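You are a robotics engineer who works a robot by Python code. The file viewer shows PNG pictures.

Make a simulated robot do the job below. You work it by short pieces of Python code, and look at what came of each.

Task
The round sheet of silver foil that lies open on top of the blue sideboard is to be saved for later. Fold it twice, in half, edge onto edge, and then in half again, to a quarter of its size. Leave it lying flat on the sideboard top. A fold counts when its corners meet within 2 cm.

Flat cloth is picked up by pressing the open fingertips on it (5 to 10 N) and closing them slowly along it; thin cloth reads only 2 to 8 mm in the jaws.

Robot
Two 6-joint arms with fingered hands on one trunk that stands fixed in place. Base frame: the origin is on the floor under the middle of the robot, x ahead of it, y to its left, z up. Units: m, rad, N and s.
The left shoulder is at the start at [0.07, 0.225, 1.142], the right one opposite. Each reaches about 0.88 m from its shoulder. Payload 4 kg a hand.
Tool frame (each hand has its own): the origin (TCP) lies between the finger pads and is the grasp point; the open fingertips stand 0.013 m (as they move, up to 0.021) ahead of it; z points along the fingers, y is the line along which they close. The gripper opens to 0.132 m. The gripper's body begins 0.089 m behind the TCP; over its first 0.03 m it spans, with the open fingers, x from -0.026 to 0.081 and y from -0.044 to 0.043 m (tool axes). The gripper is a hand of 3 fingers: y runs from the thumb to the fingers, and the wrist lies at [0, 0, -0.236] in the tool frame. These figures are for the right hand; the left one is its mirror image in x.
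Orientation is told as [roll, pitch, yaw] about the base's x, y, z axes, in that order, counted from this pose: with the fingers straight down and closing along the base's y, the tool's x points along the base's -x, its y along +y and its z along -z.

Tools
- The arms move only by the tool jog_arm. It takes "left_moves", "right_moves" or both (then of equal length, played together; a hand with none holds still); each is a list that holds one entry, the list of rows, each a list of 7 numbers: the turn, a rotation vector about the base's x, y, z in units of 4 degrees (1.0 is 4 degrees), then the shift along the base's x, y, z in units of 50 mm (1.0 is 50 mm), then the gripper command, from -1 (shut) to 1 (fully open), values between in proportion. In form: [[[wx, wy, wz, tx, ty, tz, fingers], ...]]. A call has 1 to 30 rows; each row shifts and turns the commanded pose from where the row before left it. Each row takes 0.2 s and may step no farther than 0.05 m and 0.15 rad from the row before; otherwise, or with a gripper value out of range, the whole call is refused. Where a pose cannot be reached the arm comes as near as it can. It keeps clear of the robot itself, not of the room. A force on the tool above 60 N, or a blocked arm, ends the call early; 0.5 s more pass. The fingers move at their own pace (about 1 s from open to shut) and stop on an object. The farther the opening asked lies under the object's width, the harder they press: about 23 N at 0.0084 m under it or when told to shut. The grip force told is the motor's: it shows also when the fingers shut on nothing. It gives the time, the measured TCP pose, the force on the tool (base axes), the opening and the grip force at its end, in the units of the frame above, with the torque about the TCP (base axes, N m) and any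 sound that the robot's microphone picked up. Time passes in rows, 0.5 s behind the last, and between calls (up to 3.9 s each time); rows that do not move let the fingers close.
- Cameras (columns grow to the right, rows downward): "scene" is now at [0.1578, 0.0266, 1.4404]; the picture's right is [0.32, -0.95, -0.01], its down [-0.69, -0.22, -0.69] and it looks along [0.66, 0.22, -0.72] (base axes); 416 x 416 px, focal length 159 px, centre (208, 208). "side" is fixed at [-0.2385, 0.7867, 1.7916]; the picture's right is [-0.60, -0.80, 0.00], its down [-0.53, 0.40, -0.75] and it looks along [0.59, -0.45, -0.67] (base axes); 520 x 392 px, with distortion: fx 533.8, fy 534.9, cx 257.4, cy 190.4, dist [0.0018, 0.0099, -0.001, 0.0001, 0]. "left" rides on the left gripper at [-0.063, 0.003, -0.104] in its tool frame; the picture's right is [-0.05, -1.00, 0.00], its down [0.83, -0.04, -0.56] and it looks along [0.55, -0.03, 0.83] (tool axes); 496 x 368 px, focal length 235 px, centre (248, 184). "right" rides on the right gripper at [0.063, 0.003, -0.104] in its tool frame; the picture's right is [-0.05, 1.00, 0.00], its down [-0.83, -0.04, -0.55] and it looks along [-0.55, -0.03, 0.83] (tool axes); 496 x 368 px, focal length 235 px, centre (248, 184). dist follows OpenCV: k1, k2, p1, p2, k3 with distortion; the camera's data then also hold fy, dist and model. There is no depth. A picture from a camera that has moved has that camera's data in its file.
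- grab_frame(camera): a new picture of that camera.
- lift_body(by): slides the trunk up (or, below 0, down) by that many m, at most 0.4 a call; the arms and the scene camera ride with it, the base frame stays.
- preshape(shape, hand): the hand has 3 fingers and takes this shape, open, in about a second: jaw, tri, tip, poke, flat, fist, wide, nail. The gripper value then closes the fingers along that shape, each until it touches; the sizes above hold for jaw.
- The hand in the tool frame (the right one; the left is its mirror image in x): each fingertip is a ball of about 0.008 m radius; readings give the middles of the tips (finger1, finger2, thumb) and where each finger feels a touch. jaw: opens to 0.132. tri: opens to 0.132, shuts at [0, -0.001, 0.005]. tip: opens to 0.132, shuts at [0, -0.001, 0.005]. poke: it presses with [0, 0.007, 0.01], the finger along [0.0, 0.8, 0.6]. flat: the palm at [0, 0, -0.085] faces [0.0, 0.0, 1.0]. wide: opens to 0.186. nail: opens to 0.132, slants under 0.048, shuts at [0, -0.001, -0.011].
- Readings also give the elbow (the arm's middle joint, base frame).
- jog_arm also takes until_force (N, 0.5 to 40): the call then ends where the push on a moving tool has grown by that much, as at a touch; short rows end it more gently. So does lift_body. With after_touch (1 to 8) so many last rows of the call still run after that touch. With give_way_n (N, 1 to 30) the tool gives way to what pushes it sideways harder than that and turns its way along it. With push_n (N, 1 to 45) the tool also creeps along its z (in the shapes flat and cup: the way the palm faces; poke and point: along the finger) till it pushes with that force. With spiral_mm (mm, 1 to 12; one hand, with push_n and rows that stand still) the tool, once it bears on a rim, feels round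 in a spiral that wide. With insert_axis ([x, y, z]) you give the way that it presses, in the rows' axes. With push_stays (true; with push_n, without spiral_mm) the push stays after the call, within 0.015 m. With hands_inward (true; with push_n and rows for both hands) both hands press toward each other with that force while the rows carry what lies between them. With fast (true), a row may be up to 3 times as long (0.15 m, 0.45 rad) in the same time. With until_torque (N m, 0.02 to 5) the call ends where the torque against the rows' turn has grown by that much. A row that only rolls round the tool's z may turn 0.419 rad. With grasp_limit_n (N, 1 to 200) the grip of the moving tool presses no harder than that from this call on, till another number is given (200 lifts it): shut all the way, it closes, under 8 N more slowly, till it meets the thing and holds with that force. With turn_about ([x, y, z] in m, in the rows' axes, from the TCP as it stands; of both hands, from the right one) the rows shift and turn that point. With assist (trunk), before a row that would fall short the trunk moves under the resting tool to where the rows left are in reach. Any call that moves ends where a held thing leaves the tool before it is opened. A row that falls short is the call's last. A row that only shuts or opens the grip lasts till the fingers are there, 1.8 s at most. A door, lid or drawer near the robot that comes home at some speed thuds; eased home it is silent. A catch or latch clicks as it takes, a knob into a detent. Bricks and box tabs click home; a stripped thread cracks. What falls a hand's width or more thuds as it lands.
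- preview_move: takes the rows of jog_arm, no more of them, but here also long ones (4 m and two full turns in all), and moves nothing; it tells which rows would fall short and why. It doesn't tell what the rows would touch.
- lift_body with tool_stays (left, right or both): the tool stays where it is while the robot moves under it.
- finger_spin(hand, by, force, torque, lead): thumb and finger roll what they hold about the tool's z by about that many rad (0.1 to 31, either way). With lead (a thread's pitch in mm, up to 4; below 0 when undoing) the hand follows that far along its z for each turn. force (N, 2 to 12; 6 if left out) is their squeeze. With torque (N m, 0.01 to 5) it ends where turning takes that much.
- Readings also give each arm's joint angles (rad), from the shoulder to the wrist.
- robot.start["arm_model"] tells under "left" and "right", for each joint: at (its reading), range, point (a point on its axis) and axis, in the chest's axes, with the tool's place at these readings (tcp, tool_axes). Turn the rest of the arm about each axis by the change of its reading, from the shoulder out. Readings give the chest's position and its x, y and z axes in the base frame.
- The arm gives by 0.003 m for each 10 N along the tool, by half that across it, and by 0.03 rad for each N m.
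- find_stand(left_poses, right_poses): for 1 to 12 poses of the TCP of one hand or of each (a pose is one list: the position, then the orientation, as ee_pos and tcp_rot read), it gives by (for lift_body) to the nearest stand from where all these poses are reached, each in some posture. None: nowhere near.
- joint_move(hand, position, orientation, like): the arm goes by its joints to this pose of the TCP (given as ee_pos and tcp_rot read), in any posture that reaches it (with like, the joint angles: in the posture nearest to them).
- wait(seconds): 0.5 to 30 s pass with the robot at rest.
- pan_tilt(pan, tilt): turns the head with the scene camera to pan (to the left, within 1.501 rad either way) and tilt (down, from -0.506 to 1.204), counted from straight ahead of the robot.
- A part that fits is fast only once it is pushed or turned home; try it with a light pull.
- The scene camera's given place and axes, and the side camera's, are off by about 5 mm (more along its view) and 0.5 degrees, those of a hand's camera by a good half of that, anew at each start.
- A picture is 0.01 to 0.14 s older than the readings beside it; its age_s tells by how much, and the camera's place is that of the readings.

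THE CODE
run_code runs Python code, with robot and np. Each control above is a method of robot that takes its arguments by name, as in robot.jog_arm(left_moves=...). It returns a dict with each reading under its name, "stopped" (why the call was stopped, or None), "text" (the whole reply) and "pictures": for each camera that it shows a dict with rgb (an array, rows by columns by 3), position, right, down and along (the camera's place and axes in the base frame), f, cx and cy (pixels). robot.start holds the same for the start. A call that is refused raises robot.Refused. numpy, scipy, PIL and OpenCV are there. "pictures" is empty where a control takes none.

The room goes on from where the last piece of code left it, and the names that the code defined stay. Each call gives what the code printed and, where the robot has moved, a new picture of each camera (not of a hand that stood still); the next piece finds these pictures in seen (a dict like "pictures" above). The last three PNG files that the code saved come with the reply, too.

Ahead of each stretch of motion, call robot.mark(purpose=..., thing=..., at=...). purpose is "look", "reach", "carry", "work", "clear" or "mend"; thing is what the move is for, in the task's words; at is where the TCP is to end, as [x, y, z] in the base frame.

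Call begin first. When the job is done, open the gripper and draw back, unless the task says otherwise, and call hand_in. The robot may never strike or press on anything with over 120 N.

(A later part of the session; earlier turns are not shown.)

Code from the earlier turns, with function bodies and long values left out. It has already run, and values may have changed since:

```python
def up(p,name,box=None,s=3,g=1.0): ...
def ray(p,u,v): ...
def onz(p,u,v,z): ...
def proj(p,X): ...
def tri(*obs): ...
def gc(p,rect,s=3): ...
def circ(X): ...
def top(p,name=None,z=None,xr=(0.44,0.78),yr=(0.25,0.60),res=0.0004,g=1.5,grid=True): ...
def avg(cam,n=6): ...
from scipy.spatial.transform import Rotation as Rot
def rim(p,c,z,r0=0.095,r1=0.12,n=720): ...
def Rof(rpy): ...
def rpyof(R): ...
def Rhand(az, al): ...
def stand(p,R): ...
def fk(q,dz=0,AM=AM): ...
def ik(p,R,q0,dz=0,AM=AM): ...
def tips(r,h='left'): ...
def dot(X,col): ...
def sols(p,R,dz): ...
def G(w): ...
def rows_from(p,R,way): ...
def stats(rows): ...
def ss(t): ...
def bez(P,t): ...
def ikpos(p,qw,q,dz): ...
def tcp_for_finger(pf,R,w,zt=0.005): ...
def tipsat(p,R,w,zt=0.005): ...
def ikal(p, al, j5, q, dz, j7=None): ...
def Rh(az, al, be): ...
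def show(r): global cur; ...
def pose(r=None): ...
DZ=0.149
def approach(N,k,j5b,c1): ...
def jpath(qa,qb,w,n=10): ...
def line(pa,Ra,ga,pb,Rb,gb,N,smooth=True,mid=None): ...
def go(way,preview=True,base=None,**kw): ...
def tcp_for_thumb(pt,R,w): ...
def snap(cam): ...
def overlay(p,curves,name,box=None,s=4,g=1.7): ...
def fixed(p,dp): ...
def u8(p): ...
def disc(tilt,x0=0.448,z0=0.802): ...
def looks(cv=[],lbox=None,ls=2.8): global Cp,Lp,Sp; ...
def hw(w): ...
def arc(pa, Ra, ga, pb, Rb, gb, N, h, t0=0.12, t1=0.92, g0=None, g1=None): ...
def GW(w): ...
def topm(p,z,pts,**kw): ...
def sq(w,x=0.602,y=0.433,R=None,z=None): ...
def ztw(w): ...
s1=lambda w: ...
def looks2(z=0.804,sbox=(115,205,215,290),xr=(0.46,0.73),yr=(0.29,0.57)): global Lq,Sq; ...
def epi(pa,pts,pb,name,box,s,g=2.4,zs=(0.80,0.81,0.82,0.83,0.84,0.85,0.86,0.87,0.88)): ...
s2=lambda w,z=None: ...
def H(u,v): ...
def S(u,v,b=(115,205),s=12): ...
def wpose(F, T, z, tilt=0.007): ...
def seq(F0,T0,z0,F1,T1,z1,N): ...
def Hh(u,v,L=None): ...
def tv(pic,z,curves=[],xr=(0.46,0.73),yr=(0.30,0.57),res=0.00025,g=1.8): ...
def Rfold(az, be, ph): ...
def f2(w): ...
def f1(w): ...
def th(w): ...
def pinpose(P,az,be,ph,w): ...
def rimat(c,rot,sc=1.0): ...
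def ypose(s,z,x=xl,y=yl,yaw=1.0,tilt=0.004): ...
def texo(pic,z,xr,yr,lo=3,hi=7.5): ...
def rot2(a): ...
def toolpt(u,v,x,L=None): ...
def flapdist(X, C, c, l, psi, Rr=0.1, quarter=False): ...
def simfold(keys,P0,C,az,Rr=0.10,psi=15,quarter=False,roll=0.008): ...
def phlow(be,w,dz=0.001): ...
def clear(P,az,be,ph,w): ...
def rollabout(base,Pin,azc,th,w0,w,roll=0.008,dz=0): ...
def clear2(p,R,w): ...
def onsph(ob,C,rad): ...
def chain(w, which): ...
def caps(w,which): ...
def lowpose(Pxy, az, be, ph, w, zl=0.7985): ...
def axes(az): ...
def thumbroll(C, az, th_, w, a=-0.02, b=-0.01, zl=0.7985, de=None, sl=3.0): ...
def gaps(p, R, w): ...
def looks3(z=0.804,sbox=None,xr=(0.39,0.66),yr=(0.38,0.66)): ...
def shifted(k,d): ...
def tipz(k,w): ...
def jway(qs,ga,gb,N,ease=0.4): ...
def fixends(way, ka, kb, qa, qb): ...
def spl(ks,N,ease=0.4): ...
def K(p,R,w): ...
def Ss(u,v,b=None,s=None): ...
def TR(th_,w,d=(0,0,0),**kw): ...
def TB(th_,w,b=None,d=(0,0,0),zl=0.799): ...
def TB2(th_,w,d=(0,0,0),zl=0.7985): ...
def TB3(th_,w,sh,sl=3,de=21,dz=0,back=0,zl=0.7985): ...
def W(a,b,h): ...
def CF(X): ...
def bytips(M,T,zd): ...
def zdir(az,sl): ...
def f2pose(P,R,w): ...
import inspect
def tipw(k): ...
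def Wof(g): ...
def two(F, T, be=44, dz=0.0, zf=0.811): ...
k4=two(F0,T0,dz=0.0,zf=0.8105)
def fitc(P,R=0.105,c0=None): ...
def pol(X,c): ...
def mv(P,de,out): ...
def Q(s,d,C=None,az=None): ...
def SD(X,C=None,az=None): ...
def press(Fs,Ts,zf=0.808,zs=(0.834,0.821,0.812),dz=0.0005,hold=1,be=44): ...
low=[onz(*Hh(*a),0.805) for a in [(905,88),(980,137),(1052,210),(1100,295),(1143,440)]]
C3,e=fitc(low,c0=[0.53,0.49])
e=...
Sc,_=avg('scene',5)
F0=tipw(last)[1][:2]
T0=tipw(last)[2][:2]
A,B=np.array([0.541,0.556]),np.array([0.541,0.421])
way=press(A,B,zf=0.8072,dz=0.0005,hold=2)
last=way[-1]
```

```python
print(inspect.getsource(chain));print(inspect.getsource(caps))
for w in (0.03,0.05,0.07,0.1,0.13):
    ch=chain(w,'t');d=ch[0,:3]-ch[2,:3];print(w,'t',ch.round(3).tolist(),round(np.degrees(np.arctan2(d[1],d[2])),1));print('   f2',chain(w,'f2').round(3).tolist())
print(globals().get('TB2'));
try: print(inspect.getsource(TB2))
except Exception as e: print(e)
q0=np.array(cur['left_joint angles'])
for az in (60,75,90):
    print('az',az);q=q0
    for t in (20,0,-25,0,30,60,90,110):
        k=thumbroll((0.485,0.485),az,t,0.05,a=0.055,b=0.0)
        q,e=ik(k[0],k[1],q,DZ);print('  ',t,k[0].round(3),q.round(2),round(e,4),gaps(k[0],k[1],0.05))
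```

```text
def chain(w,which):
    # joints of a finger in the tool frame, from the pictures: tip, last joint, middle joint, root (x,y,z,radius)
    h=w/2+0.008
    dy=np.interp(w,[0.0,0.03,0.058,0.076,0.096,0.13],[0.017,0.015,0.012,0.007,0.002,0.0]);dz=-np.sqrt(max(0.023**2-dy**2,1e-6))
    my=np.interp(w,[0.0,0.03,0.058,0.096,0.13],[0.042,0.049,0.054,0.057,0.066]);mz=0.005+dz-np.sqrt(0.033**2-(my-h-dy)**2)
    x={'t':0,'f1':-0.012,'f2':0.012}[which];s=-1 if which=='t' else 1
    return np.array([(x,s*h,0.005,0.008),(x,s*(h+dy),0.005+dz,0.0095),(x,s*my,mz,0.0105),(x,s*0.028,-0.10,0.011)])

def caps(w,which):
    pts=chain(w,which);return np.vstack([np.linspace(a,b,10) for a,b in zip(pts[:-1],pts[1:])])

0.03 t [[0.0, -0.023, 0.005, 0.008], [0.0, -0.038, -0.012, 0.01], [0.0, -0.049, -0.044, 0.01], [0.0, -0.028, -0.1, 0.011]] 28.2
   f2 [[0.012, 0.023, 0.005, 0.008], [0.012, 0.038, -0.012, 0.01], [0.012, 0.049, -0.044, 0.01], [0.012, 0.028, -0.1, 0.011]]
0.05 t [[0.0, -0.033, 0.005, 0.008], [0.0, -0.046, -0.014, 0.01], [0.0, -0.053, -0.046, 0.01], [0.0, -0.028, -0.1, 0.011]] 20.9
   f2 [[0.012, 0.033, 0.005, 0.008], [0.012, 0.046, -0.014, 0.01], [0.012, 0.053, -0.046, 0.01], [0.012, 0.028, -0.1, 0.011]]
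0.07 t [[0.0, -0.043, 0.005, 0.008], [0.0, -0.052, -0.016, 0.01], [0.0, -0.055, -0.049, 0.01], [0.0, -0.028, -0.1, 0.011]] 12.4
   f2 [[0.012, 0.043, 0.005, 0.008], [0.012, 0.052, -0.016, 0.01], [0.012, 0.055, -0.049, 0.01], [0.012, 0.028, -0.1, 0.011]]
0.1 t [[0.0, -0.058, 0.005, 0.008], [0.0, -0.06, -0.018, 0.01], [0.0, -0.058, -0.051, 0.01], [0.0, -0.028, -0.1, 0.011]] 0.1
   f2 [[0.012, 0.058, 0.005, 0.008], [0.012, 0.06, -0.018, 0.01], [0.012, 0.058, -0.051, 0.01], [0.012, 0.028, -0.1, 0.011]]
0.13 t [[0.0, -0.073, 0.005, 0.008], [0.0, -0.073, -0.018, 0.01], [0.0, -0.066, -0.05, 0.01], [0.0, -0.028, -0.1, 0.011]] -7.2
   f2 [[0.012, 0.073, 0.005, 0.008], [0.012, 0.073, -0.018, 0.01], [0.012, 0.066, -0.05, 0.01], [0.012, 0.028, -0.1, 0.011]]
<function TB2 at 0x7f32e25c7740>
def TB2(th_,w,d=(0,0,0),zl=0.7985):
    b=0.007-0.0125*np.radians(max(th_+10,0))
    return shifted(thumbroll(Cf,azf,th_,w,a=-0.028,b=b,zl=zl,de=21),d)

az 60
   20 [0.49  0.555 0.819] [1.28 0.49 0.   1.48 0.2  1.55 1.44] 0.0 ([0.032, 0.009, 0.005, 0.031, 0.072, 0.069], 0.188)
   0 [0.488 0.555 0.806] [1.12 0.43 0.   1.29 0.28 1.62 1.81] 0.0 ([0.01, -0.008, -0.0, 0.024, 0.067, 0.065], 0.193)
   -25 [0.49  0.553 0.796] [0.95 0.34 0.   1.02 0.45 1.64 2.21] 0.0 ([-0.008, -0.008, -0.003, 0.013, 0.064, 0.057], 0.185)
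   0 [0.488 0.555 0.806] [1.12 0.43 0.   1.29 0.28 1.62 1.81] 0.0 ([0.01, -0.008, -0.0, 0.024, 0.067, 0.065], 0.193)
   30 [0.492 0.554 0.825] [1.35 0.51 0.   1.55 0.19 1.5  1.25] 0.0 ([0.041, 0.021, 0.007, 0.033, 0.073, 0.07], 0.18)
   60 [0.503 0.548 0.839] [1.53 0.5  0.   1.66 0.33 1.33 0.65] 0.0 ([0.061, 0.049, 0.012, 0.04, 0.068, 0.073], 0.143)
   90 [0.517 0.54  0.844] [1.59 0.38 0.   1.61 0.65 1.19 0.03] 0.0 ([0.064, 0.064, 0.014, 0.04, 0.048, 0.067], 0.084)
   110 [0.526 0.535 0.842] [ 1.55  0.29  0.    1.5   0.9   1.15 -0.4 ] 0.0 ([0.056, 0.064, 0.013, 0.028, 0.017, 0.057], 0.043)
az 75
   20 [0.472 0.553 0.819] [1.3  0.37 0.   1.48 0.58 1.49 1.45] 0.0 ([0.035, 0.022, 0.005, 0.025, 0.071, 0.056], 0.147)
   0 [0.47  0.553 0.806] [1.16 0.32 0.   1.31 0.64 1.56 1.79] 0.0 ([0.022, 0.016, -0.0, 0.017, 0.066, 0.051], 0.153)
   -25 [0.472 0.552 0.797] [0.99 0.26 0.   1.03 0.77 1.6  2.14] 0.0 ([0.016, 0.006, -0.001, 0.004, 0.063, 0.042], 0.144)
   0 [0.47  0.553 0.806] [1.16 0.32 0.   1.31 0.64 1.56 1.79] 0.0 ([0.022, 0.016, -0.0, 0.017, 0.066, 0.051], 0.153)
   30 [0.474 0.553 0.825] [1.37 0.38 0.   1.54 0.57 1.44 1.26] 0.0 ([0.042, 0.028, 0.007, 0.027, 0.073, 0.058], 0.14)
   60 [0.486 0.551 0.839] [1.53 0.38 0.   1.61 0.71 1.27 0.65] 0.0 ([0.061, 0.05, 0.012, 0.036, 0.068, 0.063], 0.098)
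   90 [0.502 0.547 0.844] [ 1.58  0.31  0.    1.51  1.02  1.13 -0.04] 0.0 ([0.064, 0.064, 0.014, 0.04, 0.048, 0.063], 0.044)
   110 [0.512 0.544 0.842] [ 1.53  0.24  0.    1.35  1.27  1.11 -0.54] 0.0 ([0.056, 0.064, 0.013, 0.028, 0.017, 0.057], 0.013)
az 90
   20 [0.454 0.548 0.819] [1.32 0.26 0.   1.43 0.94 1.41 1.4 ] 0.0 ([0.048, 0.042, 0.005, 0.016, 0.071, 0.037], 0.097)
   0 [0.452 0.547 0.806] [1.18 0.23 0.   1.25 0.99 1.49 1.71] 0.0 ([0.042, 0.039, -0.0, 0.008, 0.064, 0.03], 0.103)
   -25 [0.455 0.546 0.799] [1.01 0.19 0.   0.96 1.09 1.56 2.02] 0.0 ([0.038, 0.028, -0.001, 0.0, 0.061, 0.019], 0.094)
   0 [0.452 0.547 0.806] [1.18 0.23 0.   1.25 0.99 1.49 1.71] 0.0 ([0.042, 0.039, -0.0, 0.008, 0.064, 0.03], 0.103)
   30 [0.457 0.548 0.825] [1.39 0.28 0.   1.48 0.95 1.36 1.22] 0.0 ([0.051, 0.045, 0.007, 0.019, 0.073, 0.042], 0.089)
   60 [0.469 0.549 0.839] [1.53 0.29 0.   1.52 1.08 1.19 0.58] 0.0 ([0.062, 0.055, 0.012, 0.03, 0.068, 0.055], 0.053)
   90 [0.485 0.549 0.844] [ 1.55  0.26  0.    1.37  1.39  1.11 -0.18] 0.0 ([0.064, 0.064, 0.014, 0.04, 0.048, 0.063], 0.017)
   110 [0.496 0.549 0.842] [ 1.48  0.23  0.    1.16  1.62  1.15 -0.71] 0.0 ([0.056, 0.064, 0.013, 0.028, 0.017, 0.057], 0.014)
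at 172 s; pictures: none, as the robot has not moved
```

```python
F0=tipw(last)[1][:2];T0=tipw(last)[2][:2]
A,B=np.array([0.590,0.486]),np.array([0.570,0.431])
ks=[last,two(F0+[0.001,-0.002],T0+[0.001,0],zf=0.830),two(0.5*(F0+A),0.5*(T0+B),zf=0.850,dz=-0.002),two(A+[-0.003,0.004],B,zf=0.842),two(A,B,zf=0.824)]
way=spl(ks,11,ease=0.2)+[two(A,B,zf=z,dz=0.0015) for z in (0.813,0.808,0.808,0.808)]
print(two.s,stats(rows_from(*last[:2],way)))
q=np.array(cur['left_joint angles'])
for k in way[::2]:
    q,e=ik(k[0],k[1],q,DZ);print(tipw(k)[1:].round(3).tolist(),q.round(2),round(e,4))
robot.mark(purpose='reach',thing='right quarter of the silver foil',at=[round(float(x),3) for x in way[-1][0]])
r=go(way,base=last[:2]);last=way[-1]
looks3(xr=(0.42,0.69),yr=(0.35,0.62))
```

```text
[-27.77803627  -7.49980752   0.04029092] n 15 max turn 0.065 max step 0.0120
[[0.54, 0.556, 0.817], [0.541, 0.422, 0.818]] [ 1.81  0.89  0.    1.62 -0.82  0.59  1.4 ] 0.0
[[0.547, 0.546, 0.837], [0.545, 0.423, 0.837]] [ 1.9   0.94  0.    1.67 -0.81  0.53  1.3 ] 0.0
[[0.567, 0.52, 0.851], [0.556, 0.426, 0.849]] [ 1.93  0.92  0.    1.65 -0.9   0.49  1.3 ] 0.0
[[0.581, 0.503, 0.854], [0.565, 0.426, 0.852]] [ 1.92  0.89  0.    1.61 -1.09  0.47  1.41] 0.0
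[[0.587, 0.491, 0.844], [0.57, 0.431, 0.843]] [ 1.86  0.86  0.    1.53 -1.28  0.51  1.56] 0.0
[[0.59, 0.486, 0.824], [0.57, 0.431, 0.824]] [ 1.76  0.8   0.    1.43 -1.39  0.59  1.67] 0.0
[[0.59, 0.486, 0.808], [0.57, 0.431, 0.81]] [ 1.69  0.77  0.    1.37 -1.41  0.63  1.75] 0.0
[[0.59, 0.486, 0.808], [0.57, 0.431, 0.81]] [ 1.69  0.77  0.    1.37 -1.41  0.63  1.75] 0.0
stopped: None
time 174.9; ee_pos [0.58, 0.4568, 0.8188]; tcp_rot [0.179, -0.762, -0.611]; wrist_force [0.2, -0.5, 2.1]; torque [-0.01, -0.01, 0.0]; width 0.0399; grasp_force 0.1; fingertips [[-0.0119, 0.0279, 0.0053], [0.0129, 0.0281, 0.0036], [-0.0004, -0.0286, 0.0041]]; joint angles [1.686, 0.77, 0.0, 1.365, -1.421, 0.632, 1.765]; chest position [0.0248, -0.0005, 1.2916]
tips [[0.6035, 0.475, 0.8268], [0.5878, 0.4859, 0.811], [0.5697, 0.4306, 0.8125]]
  > left_mean force: [0.6, -0.33, 1.81]
  > left_touch: [-, [0.0165, 0.0267, 0.014], [0.0048, -0.0319, 0.0138]]
  > left joints allow a turn about the tool's z of: [4.887, -1.047]
at 175 s; pictures: scene, left, side, a.png, b.png, c.png
```

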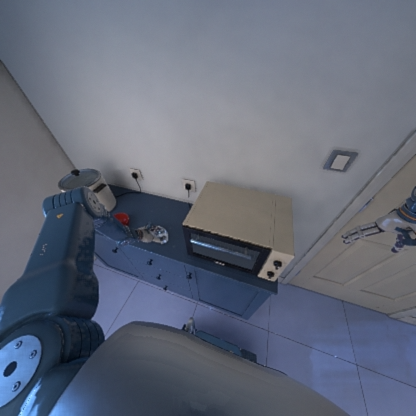

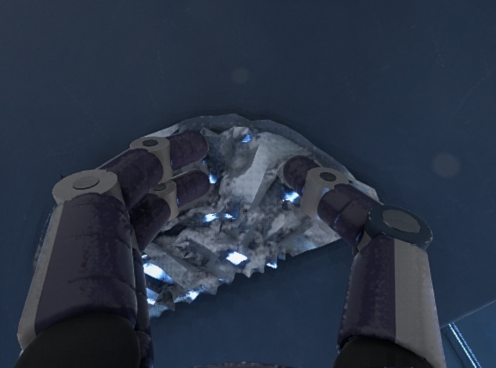

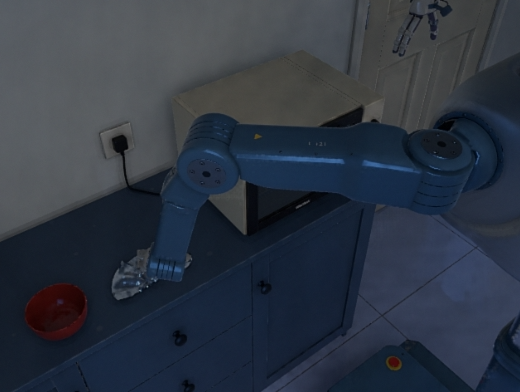

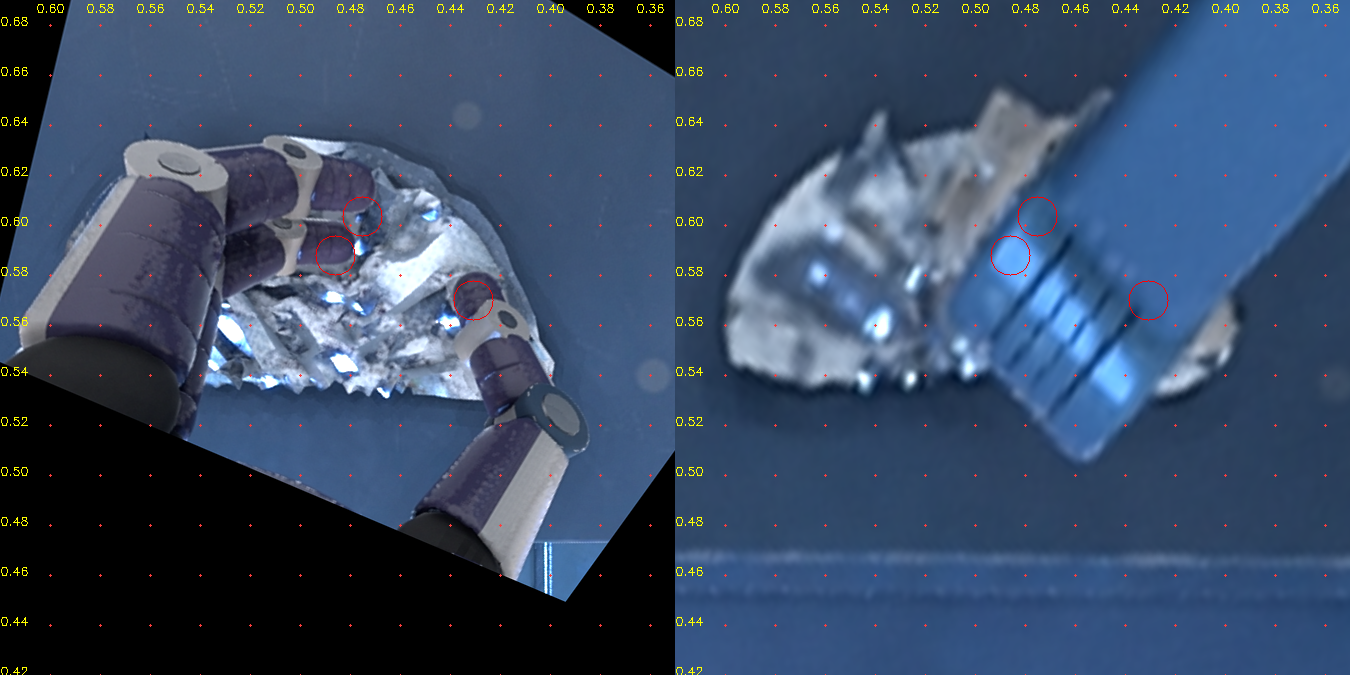

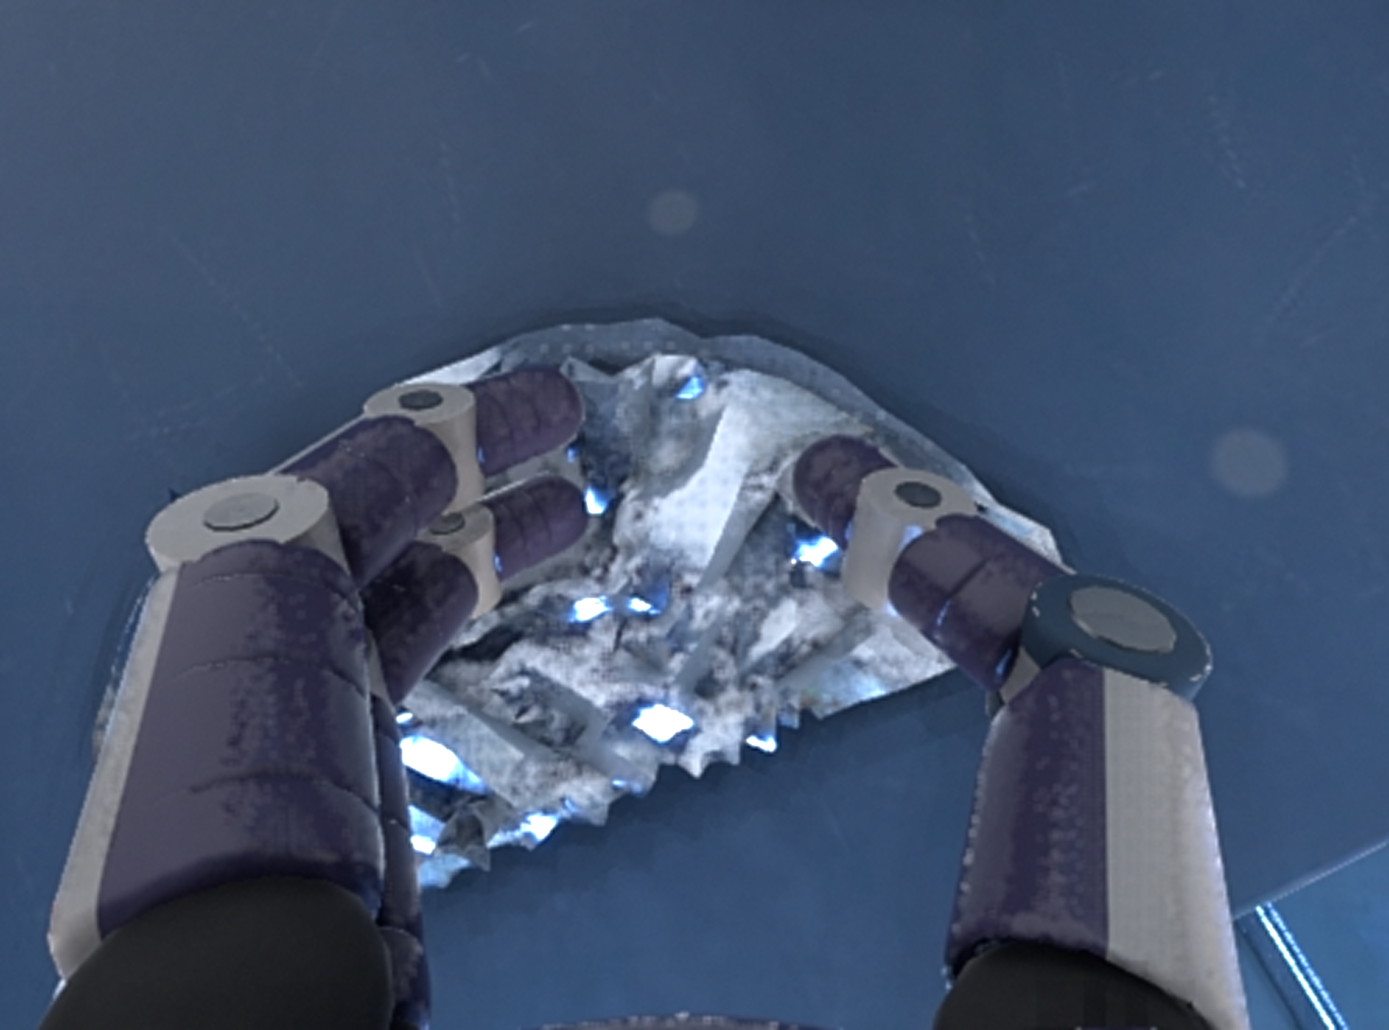

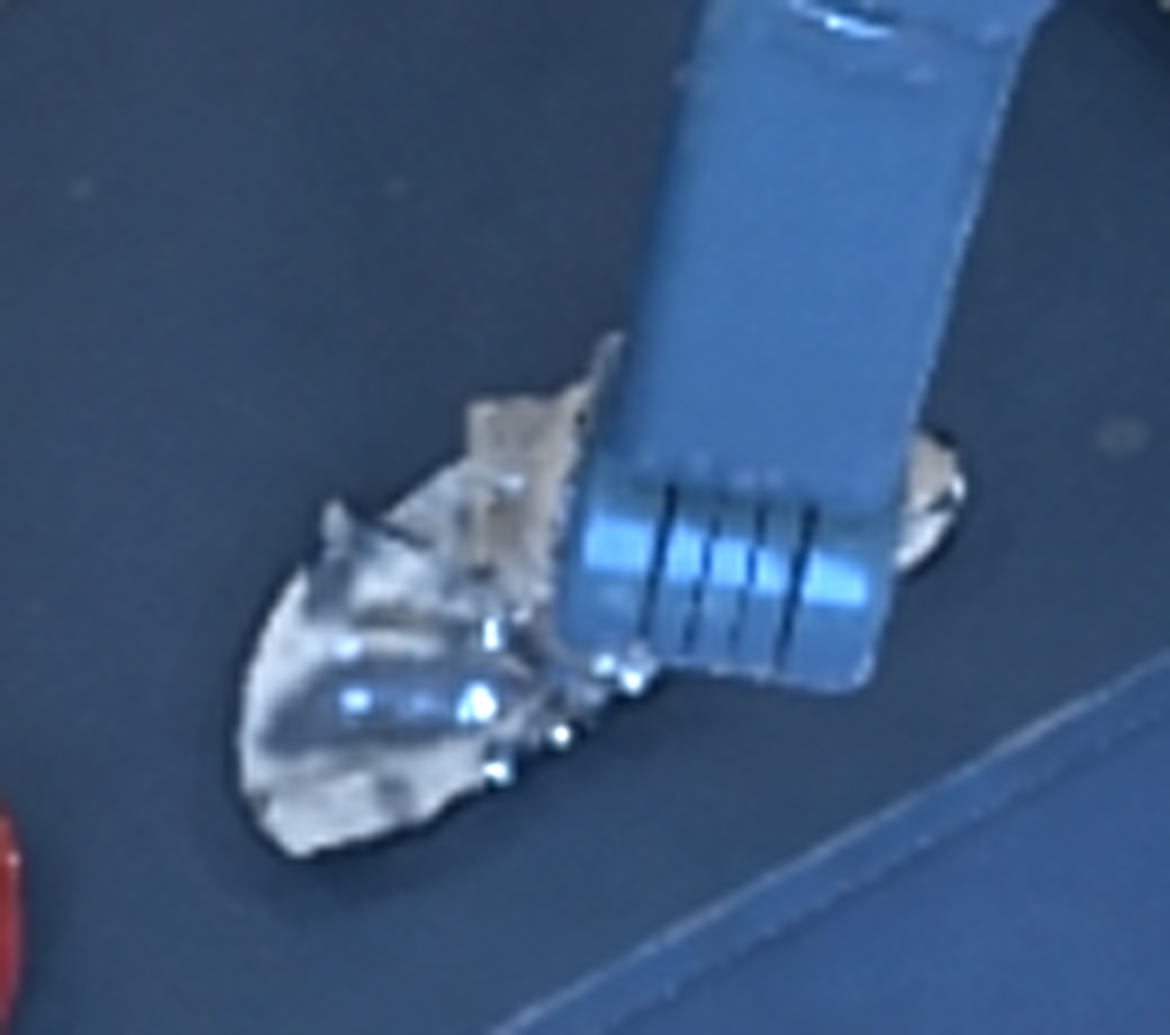

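```python
Ca=np.array([0.532,0.499]);Cb=np.array([0.483,0.512]);DE=71
F0=tipw(last)[1][:2];T0=tipw(last)[2][:2]
way=[]
for s in np.linspace(0,1,16)[1:]:
    t=0.6*s+0.4*ss(s);c=Ca+(Cb-Ca)*np.array([t**1.3,t])
    k=two(c+rot2(DE*t)@(F0-Ca),c+rot2(DE*t)@(T0-Ca),zf=0.8078,dz=0.0015);way.append((k[0],k[1],last[2]))
q=np.array(cur['left_joint angles'])
for k in way[::2]:
    q,e=ik(k[0],k[1],q,DZ);print(tipw(k)[1:].round(3).tolist(),q.round(2),round(e,4),gaps(k[0],k[1],Wof(k[2]))[1])
print(stats(rows_from(*last[:2],way)))
robot.mark(purpose='carry',thing='silver foil (left quarter over the front edge)',at=[round(float(x),3) for x in way[-1][0]])
r=go(way,base=last[:2]);last=way[-1]
SB=(85,225,215,340)
looks3(xr=(0.36,0.63),yr=(0.38,0.65))
```

```text
[[0.59, 0.49, 0.808], [0.573, 0.434, 0.809]] [ 1.69  0.77  0.    1.39 -1.32  0.62  1.71] 0.0 0.16
[[0.587, 0.5, 0.808], [0.578, 0.442, 0.809]] [ 1.71  0.76  0.    1.44 -1.08  0.59  1.6 ] 0.0 0.166
[[0.58, 0.512, 0.808], [0.582, 0.454, 0.809]] [ 1.72  0.74  0.    1.5  -0.78  0.59  1.46] 0.0 0.17
[[0.57, 0.525, 0.808], [0.583, 0.468, 0.809]] [ 1.73  0.71  0.    1.54 -0.47  0.62  1.35] 0.0 0.169
[[0.556, 0.538, 0.808], [0.58, 0.484, 0.809]] [ 1.73  0.67  0.    1.57 -0.18  0.65  1.29] 0.0 0.158
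[[0.541, 0.549, 0.808], [0.575, 0.501, 0.809]] [1.73 0.63 0.   1.59 0.07 0.68 1.26] 0.0 0.142
[[0.526, 0.557, 0.808], [0.567, 0.515, 0.809]] [1.73 0.6  0.   1.59 0.27 0.7  1.24] 0.0 0.13
[[0.514, 0.563, 0.808], [0.56, 0.526, 0.809]] [1.73 0.58 0.   1.58 0.43 0.71 1.23] 0.0 0.121
n 15 max turn 0.099 max step 0.0087
stopped: None
time 178.3; ee_pos [0.5383, 0.5422, 0.8189]; tcp_rot [0.182, -0.76, 0.626]; wrist_force [-1.4, -0.8, 2.3]; torque [-0.06, -0.07, -0.07]; width 0.0405; grasp_force 0.1; fingertips [[-0.0119, 0.0279, 0.0053], [0.0129, 0.0281, 0.0036], [-0.0004, -0.0286, 0.0041]]; joint angles [1.73, 0.576, 0.0, 1.583, 0.429, 0.705, 1.222]; chest position [0.0254, -0.0008, 1.2904]
tips [[0.5287, 0.5703, 0.827], [0.5133, 0.559, 0.8111], [0.5597, 0.5239, 0.8125]]
  > left_touch: [-, -, [0.0051, -0.0325, 0.0138]]
  > left joints allow a turn about the tool's z of: [4.189, -1.745]
at 178 s; pictures: scene, left, side, a.png, b.png, c.png
```

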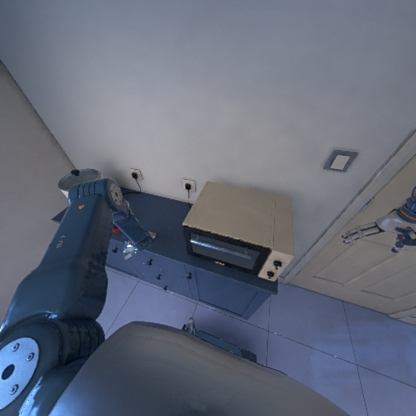

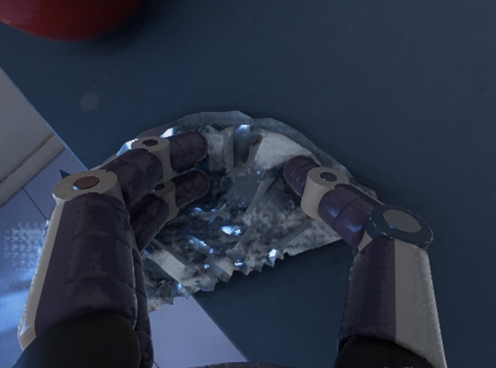

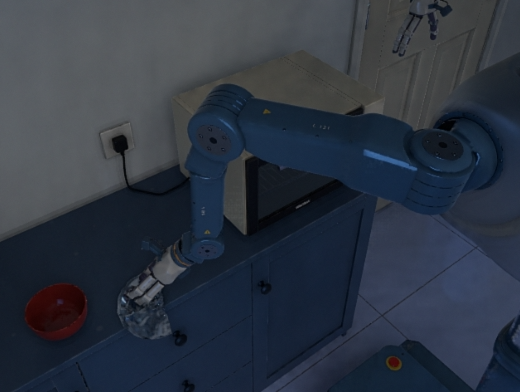

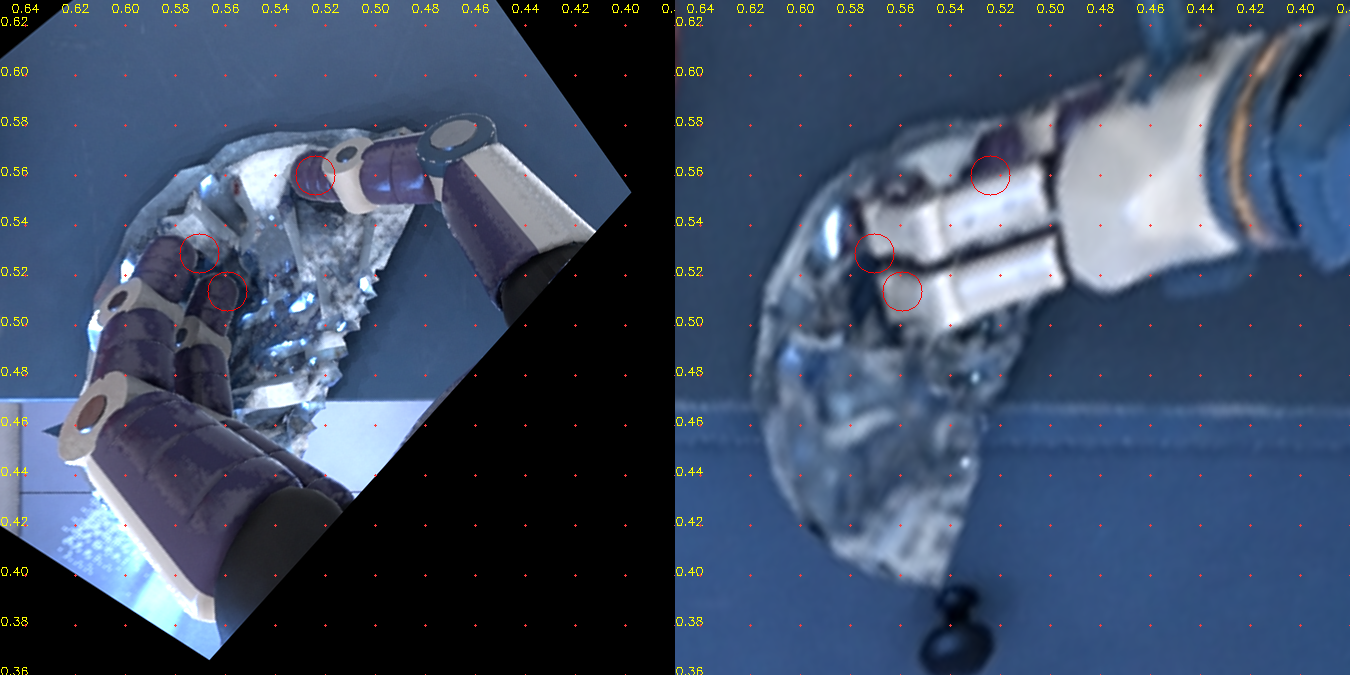

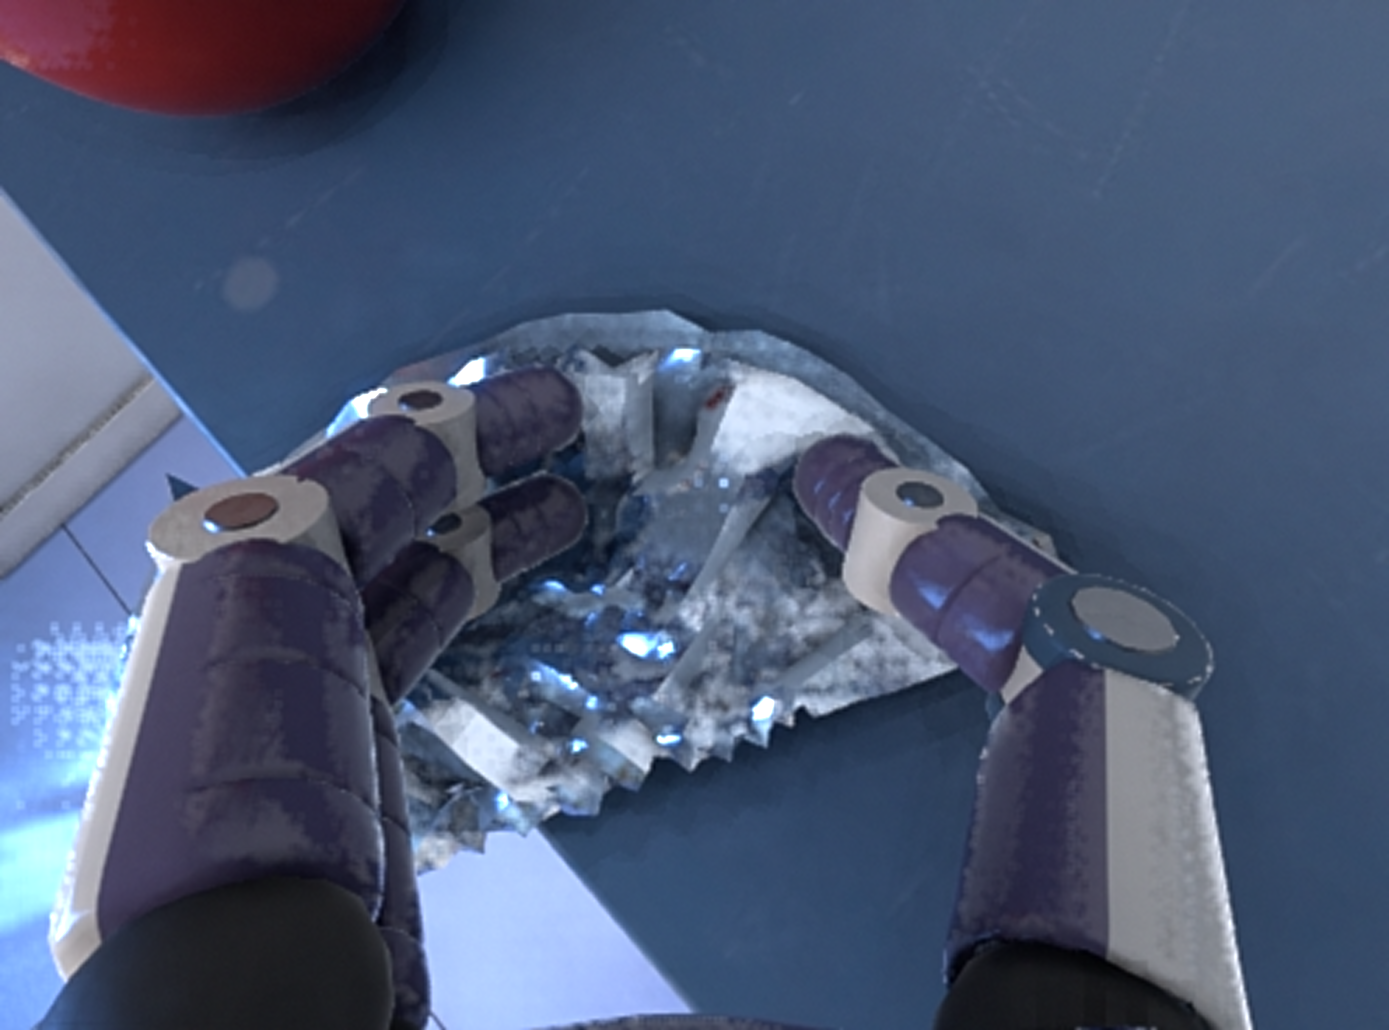

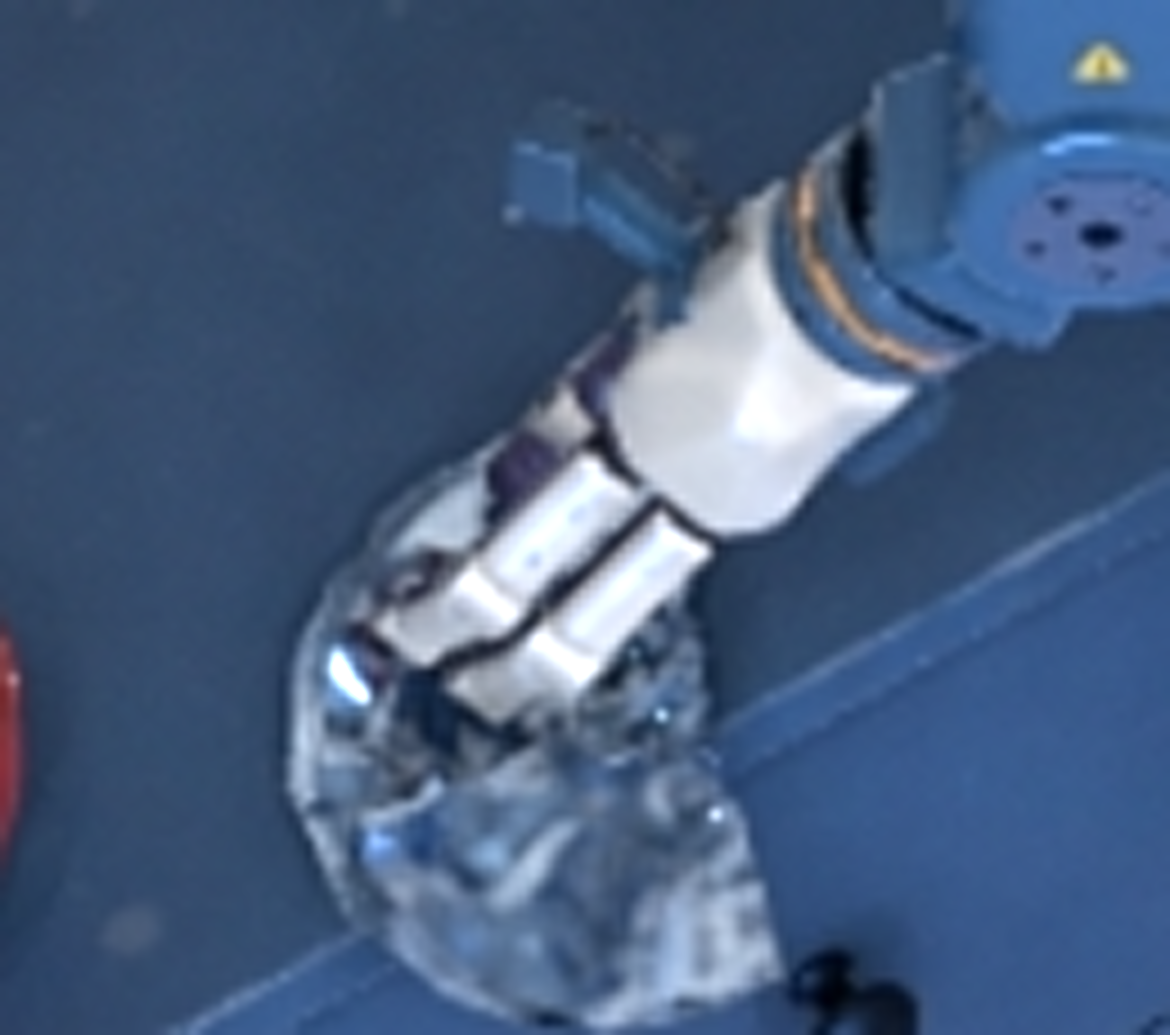

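```python
Cg=np.array([0.483,0.512]);azg=70.0
F0=tipw(last)[1][:2];T0=tipw(last)[2][:2]
k1=two(F0,T0,zf=0.830,dz=0.002)
k2=two((0.492,0.540),(0.540,0.500),zf=0.862,dz=0.0,be=48)
k3=two((0.452,0.508),(0.505,0.462),zf=0.872,dz=0.004,be=60);print(two.s)
k4=shifted(thumbroll(Cg,azg,-8,0.07,a=-0.05,b=0.005),(0,0,0.052))
k5=shifted(thumbroll(Cg,azg,-45,0.07,a=-0.042,b=0.014),(0,0,0.028))
full=spl([last,k1,k2,k3,k4,k5],22,ease=0.2)
q=np.array(cur['left_joint angles'])
for i,k in enumerate(full):
    q,e=ik(k[0],k[1],q,DZ);print(i,tipw(k).round(3).tolist(),q.round(2),round(e,4),gaps(k[0],k[1],Wof(k[2])))
way=spl([last,k1,k2,k3],10,ease=0.3)
print(stats(rows_from(*last[:2],way)))
robot.mark(purpose='reach',thing='left quarter of the silver foil (second fold)',at=[round(float(x),3) for x in k5[0]])
r=go(way,base=last[:2]);last=way[-1]
SB=(85,235,215,350)
looks3(xr=(0.36,0.63),yr=(0.38,0.65))
```

```text
[44.84920153 -5.66745382  0.05225316]
Traceback (most recent call last):
  File "code136", line 6, in <module>
    k4=shifted(thumbroll(Cg,azg,-8,0.07,a=-0.05,b=0.005),(0,0,0.052))
               ~~~~~~~~~^^^^^^^^^^^^^^^^^^^^^^^^^^^^^^^^
  File "code94", line 9, in thumbroll
    F=caps(w,'t');X=p+F[:,:3]@R.T;ok=X[:,0]>0.468;p[2]+=zl-(X[:,2]-F[:,3])[ok].min()
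                                                           ~~~~~~~~~~~~~~~~~~~~~~~^^
ValueError: zero-size array to reduction operation minimum which has no identity
at 178 s; pictures: none, as the robot has not moved
```

```python
def TR(th_,w,a,b,zt,C=None,az=None,de=None,sl=3.0):
    # level thumb along the second crease: tip centre at (a,b,zt), hand rolled by th_ about the thumb
    C=Cg if C is None else C;az=azg if az is None else az
    c,l=axes(az);ch=chain(w,'t');d=ch[0,:3]-ch[2,:3];de=np.degrees(np.arctan2(d[1],d[2])) if de is None else de
    R=Rot.from_rotvec(l*np.radians(sl)).as_matrix()@Rot.from_rotvec(c*np.radians(th_)).as_matrix()@Rfold(az-de,90,0)
    return np.r_[C[:2],zt]+a*c+b*l-R@th(w),R,GW(w)
def AB(X,C=None,az=None):
    C=Cg if C is None else C;az=azg if az is None else az;c,l=axes(az);X=np.atleast_2d(X);v=X-np.r_[C[:2],0]
    return np.round(np.c_[v@c,v@l,X[:,2]],4)
k4=TR(-8,0.07,-0.05,0.005,0.86)
k5=TR(-45,0.07,-0.042,0.014,0.836)
full=spl([last,k1,k2,k3,k4,k5],22,ease=0.2)
q=np.array(cur['left_joint angles'])
for i,k in enumerate(full):
    q,e=ik(k[0],k[1],q,DZ);print(i,AB(tipw(k)).round(3).tolist(),q.round(2),round(e,4),gaps(k[0],k[1],Wof(k[2])))
way=spl([last,k1,k2,k3],10,ease=0.3)
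print(stats(rows_from(*last[:2],way)))
robot.mark(purpose='reach',thing='left quarter of the silver foil (second fold)',at=[round(float(x),3) for x in k5[0]])
r=go(way,base=last[:2]);last=way[-1]
SB=(85,235,215,350)
looks3(xr=(0.36,0.63),yr=(0.38,0.65))
```

```text
0 [[0.074, -0.022, 0.84], [0.059, -0.012, 0.823], [0.04, -0.068, 0.825]] [1.79 0.61 0.   1.62 0.43 0.71 1.19] 0.0 ([0.032, 0.016, 0.057, 0.072, 0.126, 0.104], 0.123)
1 [[0.07, -0.02, 0.855], [0.055, -0.01, 0.838], [0.036, -0.067, 0.84]] [1.84 0.63 0.   1.68 0.43 0.74 1.15] 0.0 ([0.047, 0.031, 0.071, 0.086, 0.14, 0.118], 0.121)
2 [[0.059, -0.016, 0.868], [0.045, -0.006, 0.852], [0.025, -0.063, 0.852]] [1.88 0.64 0.   1.75 0.44 0.82 1.13] 0.0 ([0.061, 0.044, 0.082, 0.096, 0.152, 0.128], 0.114)
3 [[0.043, -0.009, 0.879], [0.03, 0.001, 0.862], [0.009, -0.058, 0.862]] [1.89 0.62 0.   1.84 0.43 0.93 1.16] 0.0 ([0.072, 0.054, 0.09, 0.102, 0.16, 0.135], 0.108)
4 [[0.026, 0.0, 0.887], [0.014, 0.009, 0.868], [-0.009, -0.052, 0.869]] [1.88 0.6  0.   1.91 0.39 1.06 1.24] 0.0 ([0.079, 0.061, 0.095, 0.104, 0.165, 0.138], 0.111)
5 [[0.009, 0.011, 0.891], [-0.002, 0.019, 0.872], [-0.026, -0.044, 0.874]] [1.84 0.56 0.   1.98 0.35 1.21 1.36] 0.0 ([0.083, 0.064, 0.096, 0.103, 0.167, 0.14], 0.118)
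6 [[-0.006, 0.022, 0.893], [-0.016, 0.029, 0.872], [-0.041, -0.037, 0.876]] [1.77 0.51 0.   2.01 0.34 1.36 1.48] 0.0 ([0.086, 0.067, 0.095, 0.101, 0.165, 0.139], 0.124)
7 [[-0.017, 0.034, 0.892], [-0.026, 0.039, 0.871], [-0.051, -0.029, 0.877]] [1.68 0.44 0.   2.01 0.39 1.49 1.6 ] 0.0 ([0.088, 0.07, 0.092, 0.098, 0.162, 0.137], 0.129)
8 [[-0.025, 0.046, 0.89], [-0.032, 0.05, 0.868], [-0.057, -0.021, 0.876]] [1.6  0.36 0.   1.98 0.46 1.59 1.71] 0.0 ([0.091, 0.074, 0.088, 0.094, 0.158, 0.133], 0.135)
9 [[-0.029, 0.057, 0.886], [-0.035, 0.06, 0.863], [-0.059, -0.014, 0.873]] [1.52 0.3  0.   1.93 0.56 1.67 1.8 ] 0.0 ([0.093, 0.076, 0.083, 0.088, 0.153, 0.127], 0.139)
10 [[-0.031, 0.068, 0.881], [-0.036, 0.069, 0.857], [-0.058, -0.008, 0.87]] [1.44 0.26 0.   1.86 0.65 1.71 1.88] 0.0 ([0.094, 0.078, 0.077, 0.082, 0.147, 0.12], 0.142)
11 [[-0.032, 0.078, 0.874], [-0.035, 0.077, 0.85], [-0.056, -0.002, 0.866]] [1.37 0.22 0.   1.78 0.74 1.74 1.94] 0.0 ([0.095, 0.08, 0.072, 0.076, 0.141, 0.112], 0.144)
12 [[-0.031, 0.086, 0.866], [-0.033, 0.084, 0.842], [-0.052, 0.002, 0.863]] [1.32 0.2  0.   1.7  0.81 1.76 2.  ] 0.0 ([0.095, 0.08, 0.066, 0.07, 0.135, 0.105], 0.145)
13 [[-0.03, 0.092, 0.857], [-0.031, 0.088, 0.833], [-0.049, 0.006, 0.859]] [1.27 0.18 0.   1.63 0.86 1.77 2.06] 0.0 ([0.093, 0.079, 0.062, 0.065, 0.131, 0.099], 0.145)
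14 [[-0.029, 0.095, 0.847], [-0.03, 0.089, 0.824], [-0.047, 0.009, 0.856]] [1.23 0.18 0.   1.56 0.89 1.77 2.12] 0.0 ([0.091, 0.077, 0.059, 0.061, 0.127, 0.095], 0.144)
15 [[-0.028, 0.096, 0.838], [-0.028, 0.088, 0.815], [-0.045, 0.011, 0.853]] [1.19 0.17 0.   1.51 0.91 1.77 2.19] 0.0 ([0.087, 0.074, 0.056, 0.058, 0.125, 0.091], 0.144)
16 [[-0.027, 0.096, 0.828], [-0.028, 0.086, 0.806], [-0.044, 0.012, 0.85]] [1.16 0.16 0.   1.46 0.93 1.77 2.26] 0.0 ([0.083, 0.07, 0.054, 0.055, 0.122, 0.088], 0.143)
17 [[-0.026, 0.094, 0.818], [-0.027, 0.083, 0.797], [-0.044, 0.013, 0.847]] [1.14 0.16 0.   1.41 0.94 1.76 2.33] 0.0 ([0.079, 0.067, 0.052, 0.052, 0.121, 0.085], 0.142)
18 [[-0.026, 0.092, 0.809], [-0.026, 0.079, 0.788], [-0.043, 0.014, 0.845]] [1.11 0.15 0.   1.37 0.94 1.76 2.4 ] 0.0 ([0.075, 0.063, 0.05, 0.05, 0.119, 0.083], 0.14)
19 [[-0.025, 0.089, 0.8], [-0.026, 0.074, 0.78], [-0.043, 0.014, 0.842]] [1.09 0.15 0.   1.33 0.95 1.75 2.46] 0.0 ([0.072, 0.058, 0.048, 0.047, 0.117, 0.08], 0.138)
20 [[-0.025, 0.086, 0.791], [-0.026, 0.07, 0.773], [-0.042, 0.014, 0.839]] [1.06 0.14 0.   1.28 0.96 1.74 2.52] 0.0 ([0.069, 0.054, 0.046, 0.045, 0.114, 0.077], 0.135)
21 [[-0.025, 0.082, 0.784], [-0.026, 0.065, 0.767], [-0.042, 0.014, 0.836]] [1.04 0.13 0.   1.23 0.98 1.73 2.56] 0.0 ([0.065, 0.05, 0.043, 0.043, 0.112, 0.074], 0.132)
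n 10 max turn 0.054 max step 0.0149
stopped: None
time 181.4; ee_pos [0.4764, 0.4846, 0.882]; tcp_rot [0.187, -1.037, 0.62]; wrist_force [-0.2, 0.2, -0.3]; torque [0.05, -0.02, 0.01]; width 0.0519; grasp_force 0.1; fingertips [[-0.0114, 0.0335, 0.0047], [0.012, 0.0345, 0.0052], [0.0003, -0.035, 0.0045]]; joint angles [1.777, 0.524, 0.0, 2.007, 0.333, 1.337, 1.461]; chest position [0.0247, 0.001, 1.2915]
tips [[0.4604, 0.5147, 0.8926], [0.4503, 0.5088, 0.8723], [0.5034, 0.4627, 0.8762]]
  > left joints allow a turn about the tool's z of: [4.363, -1.571]
at 181 s; pictures: scene, left, side, a.png, b.png, c.png
```

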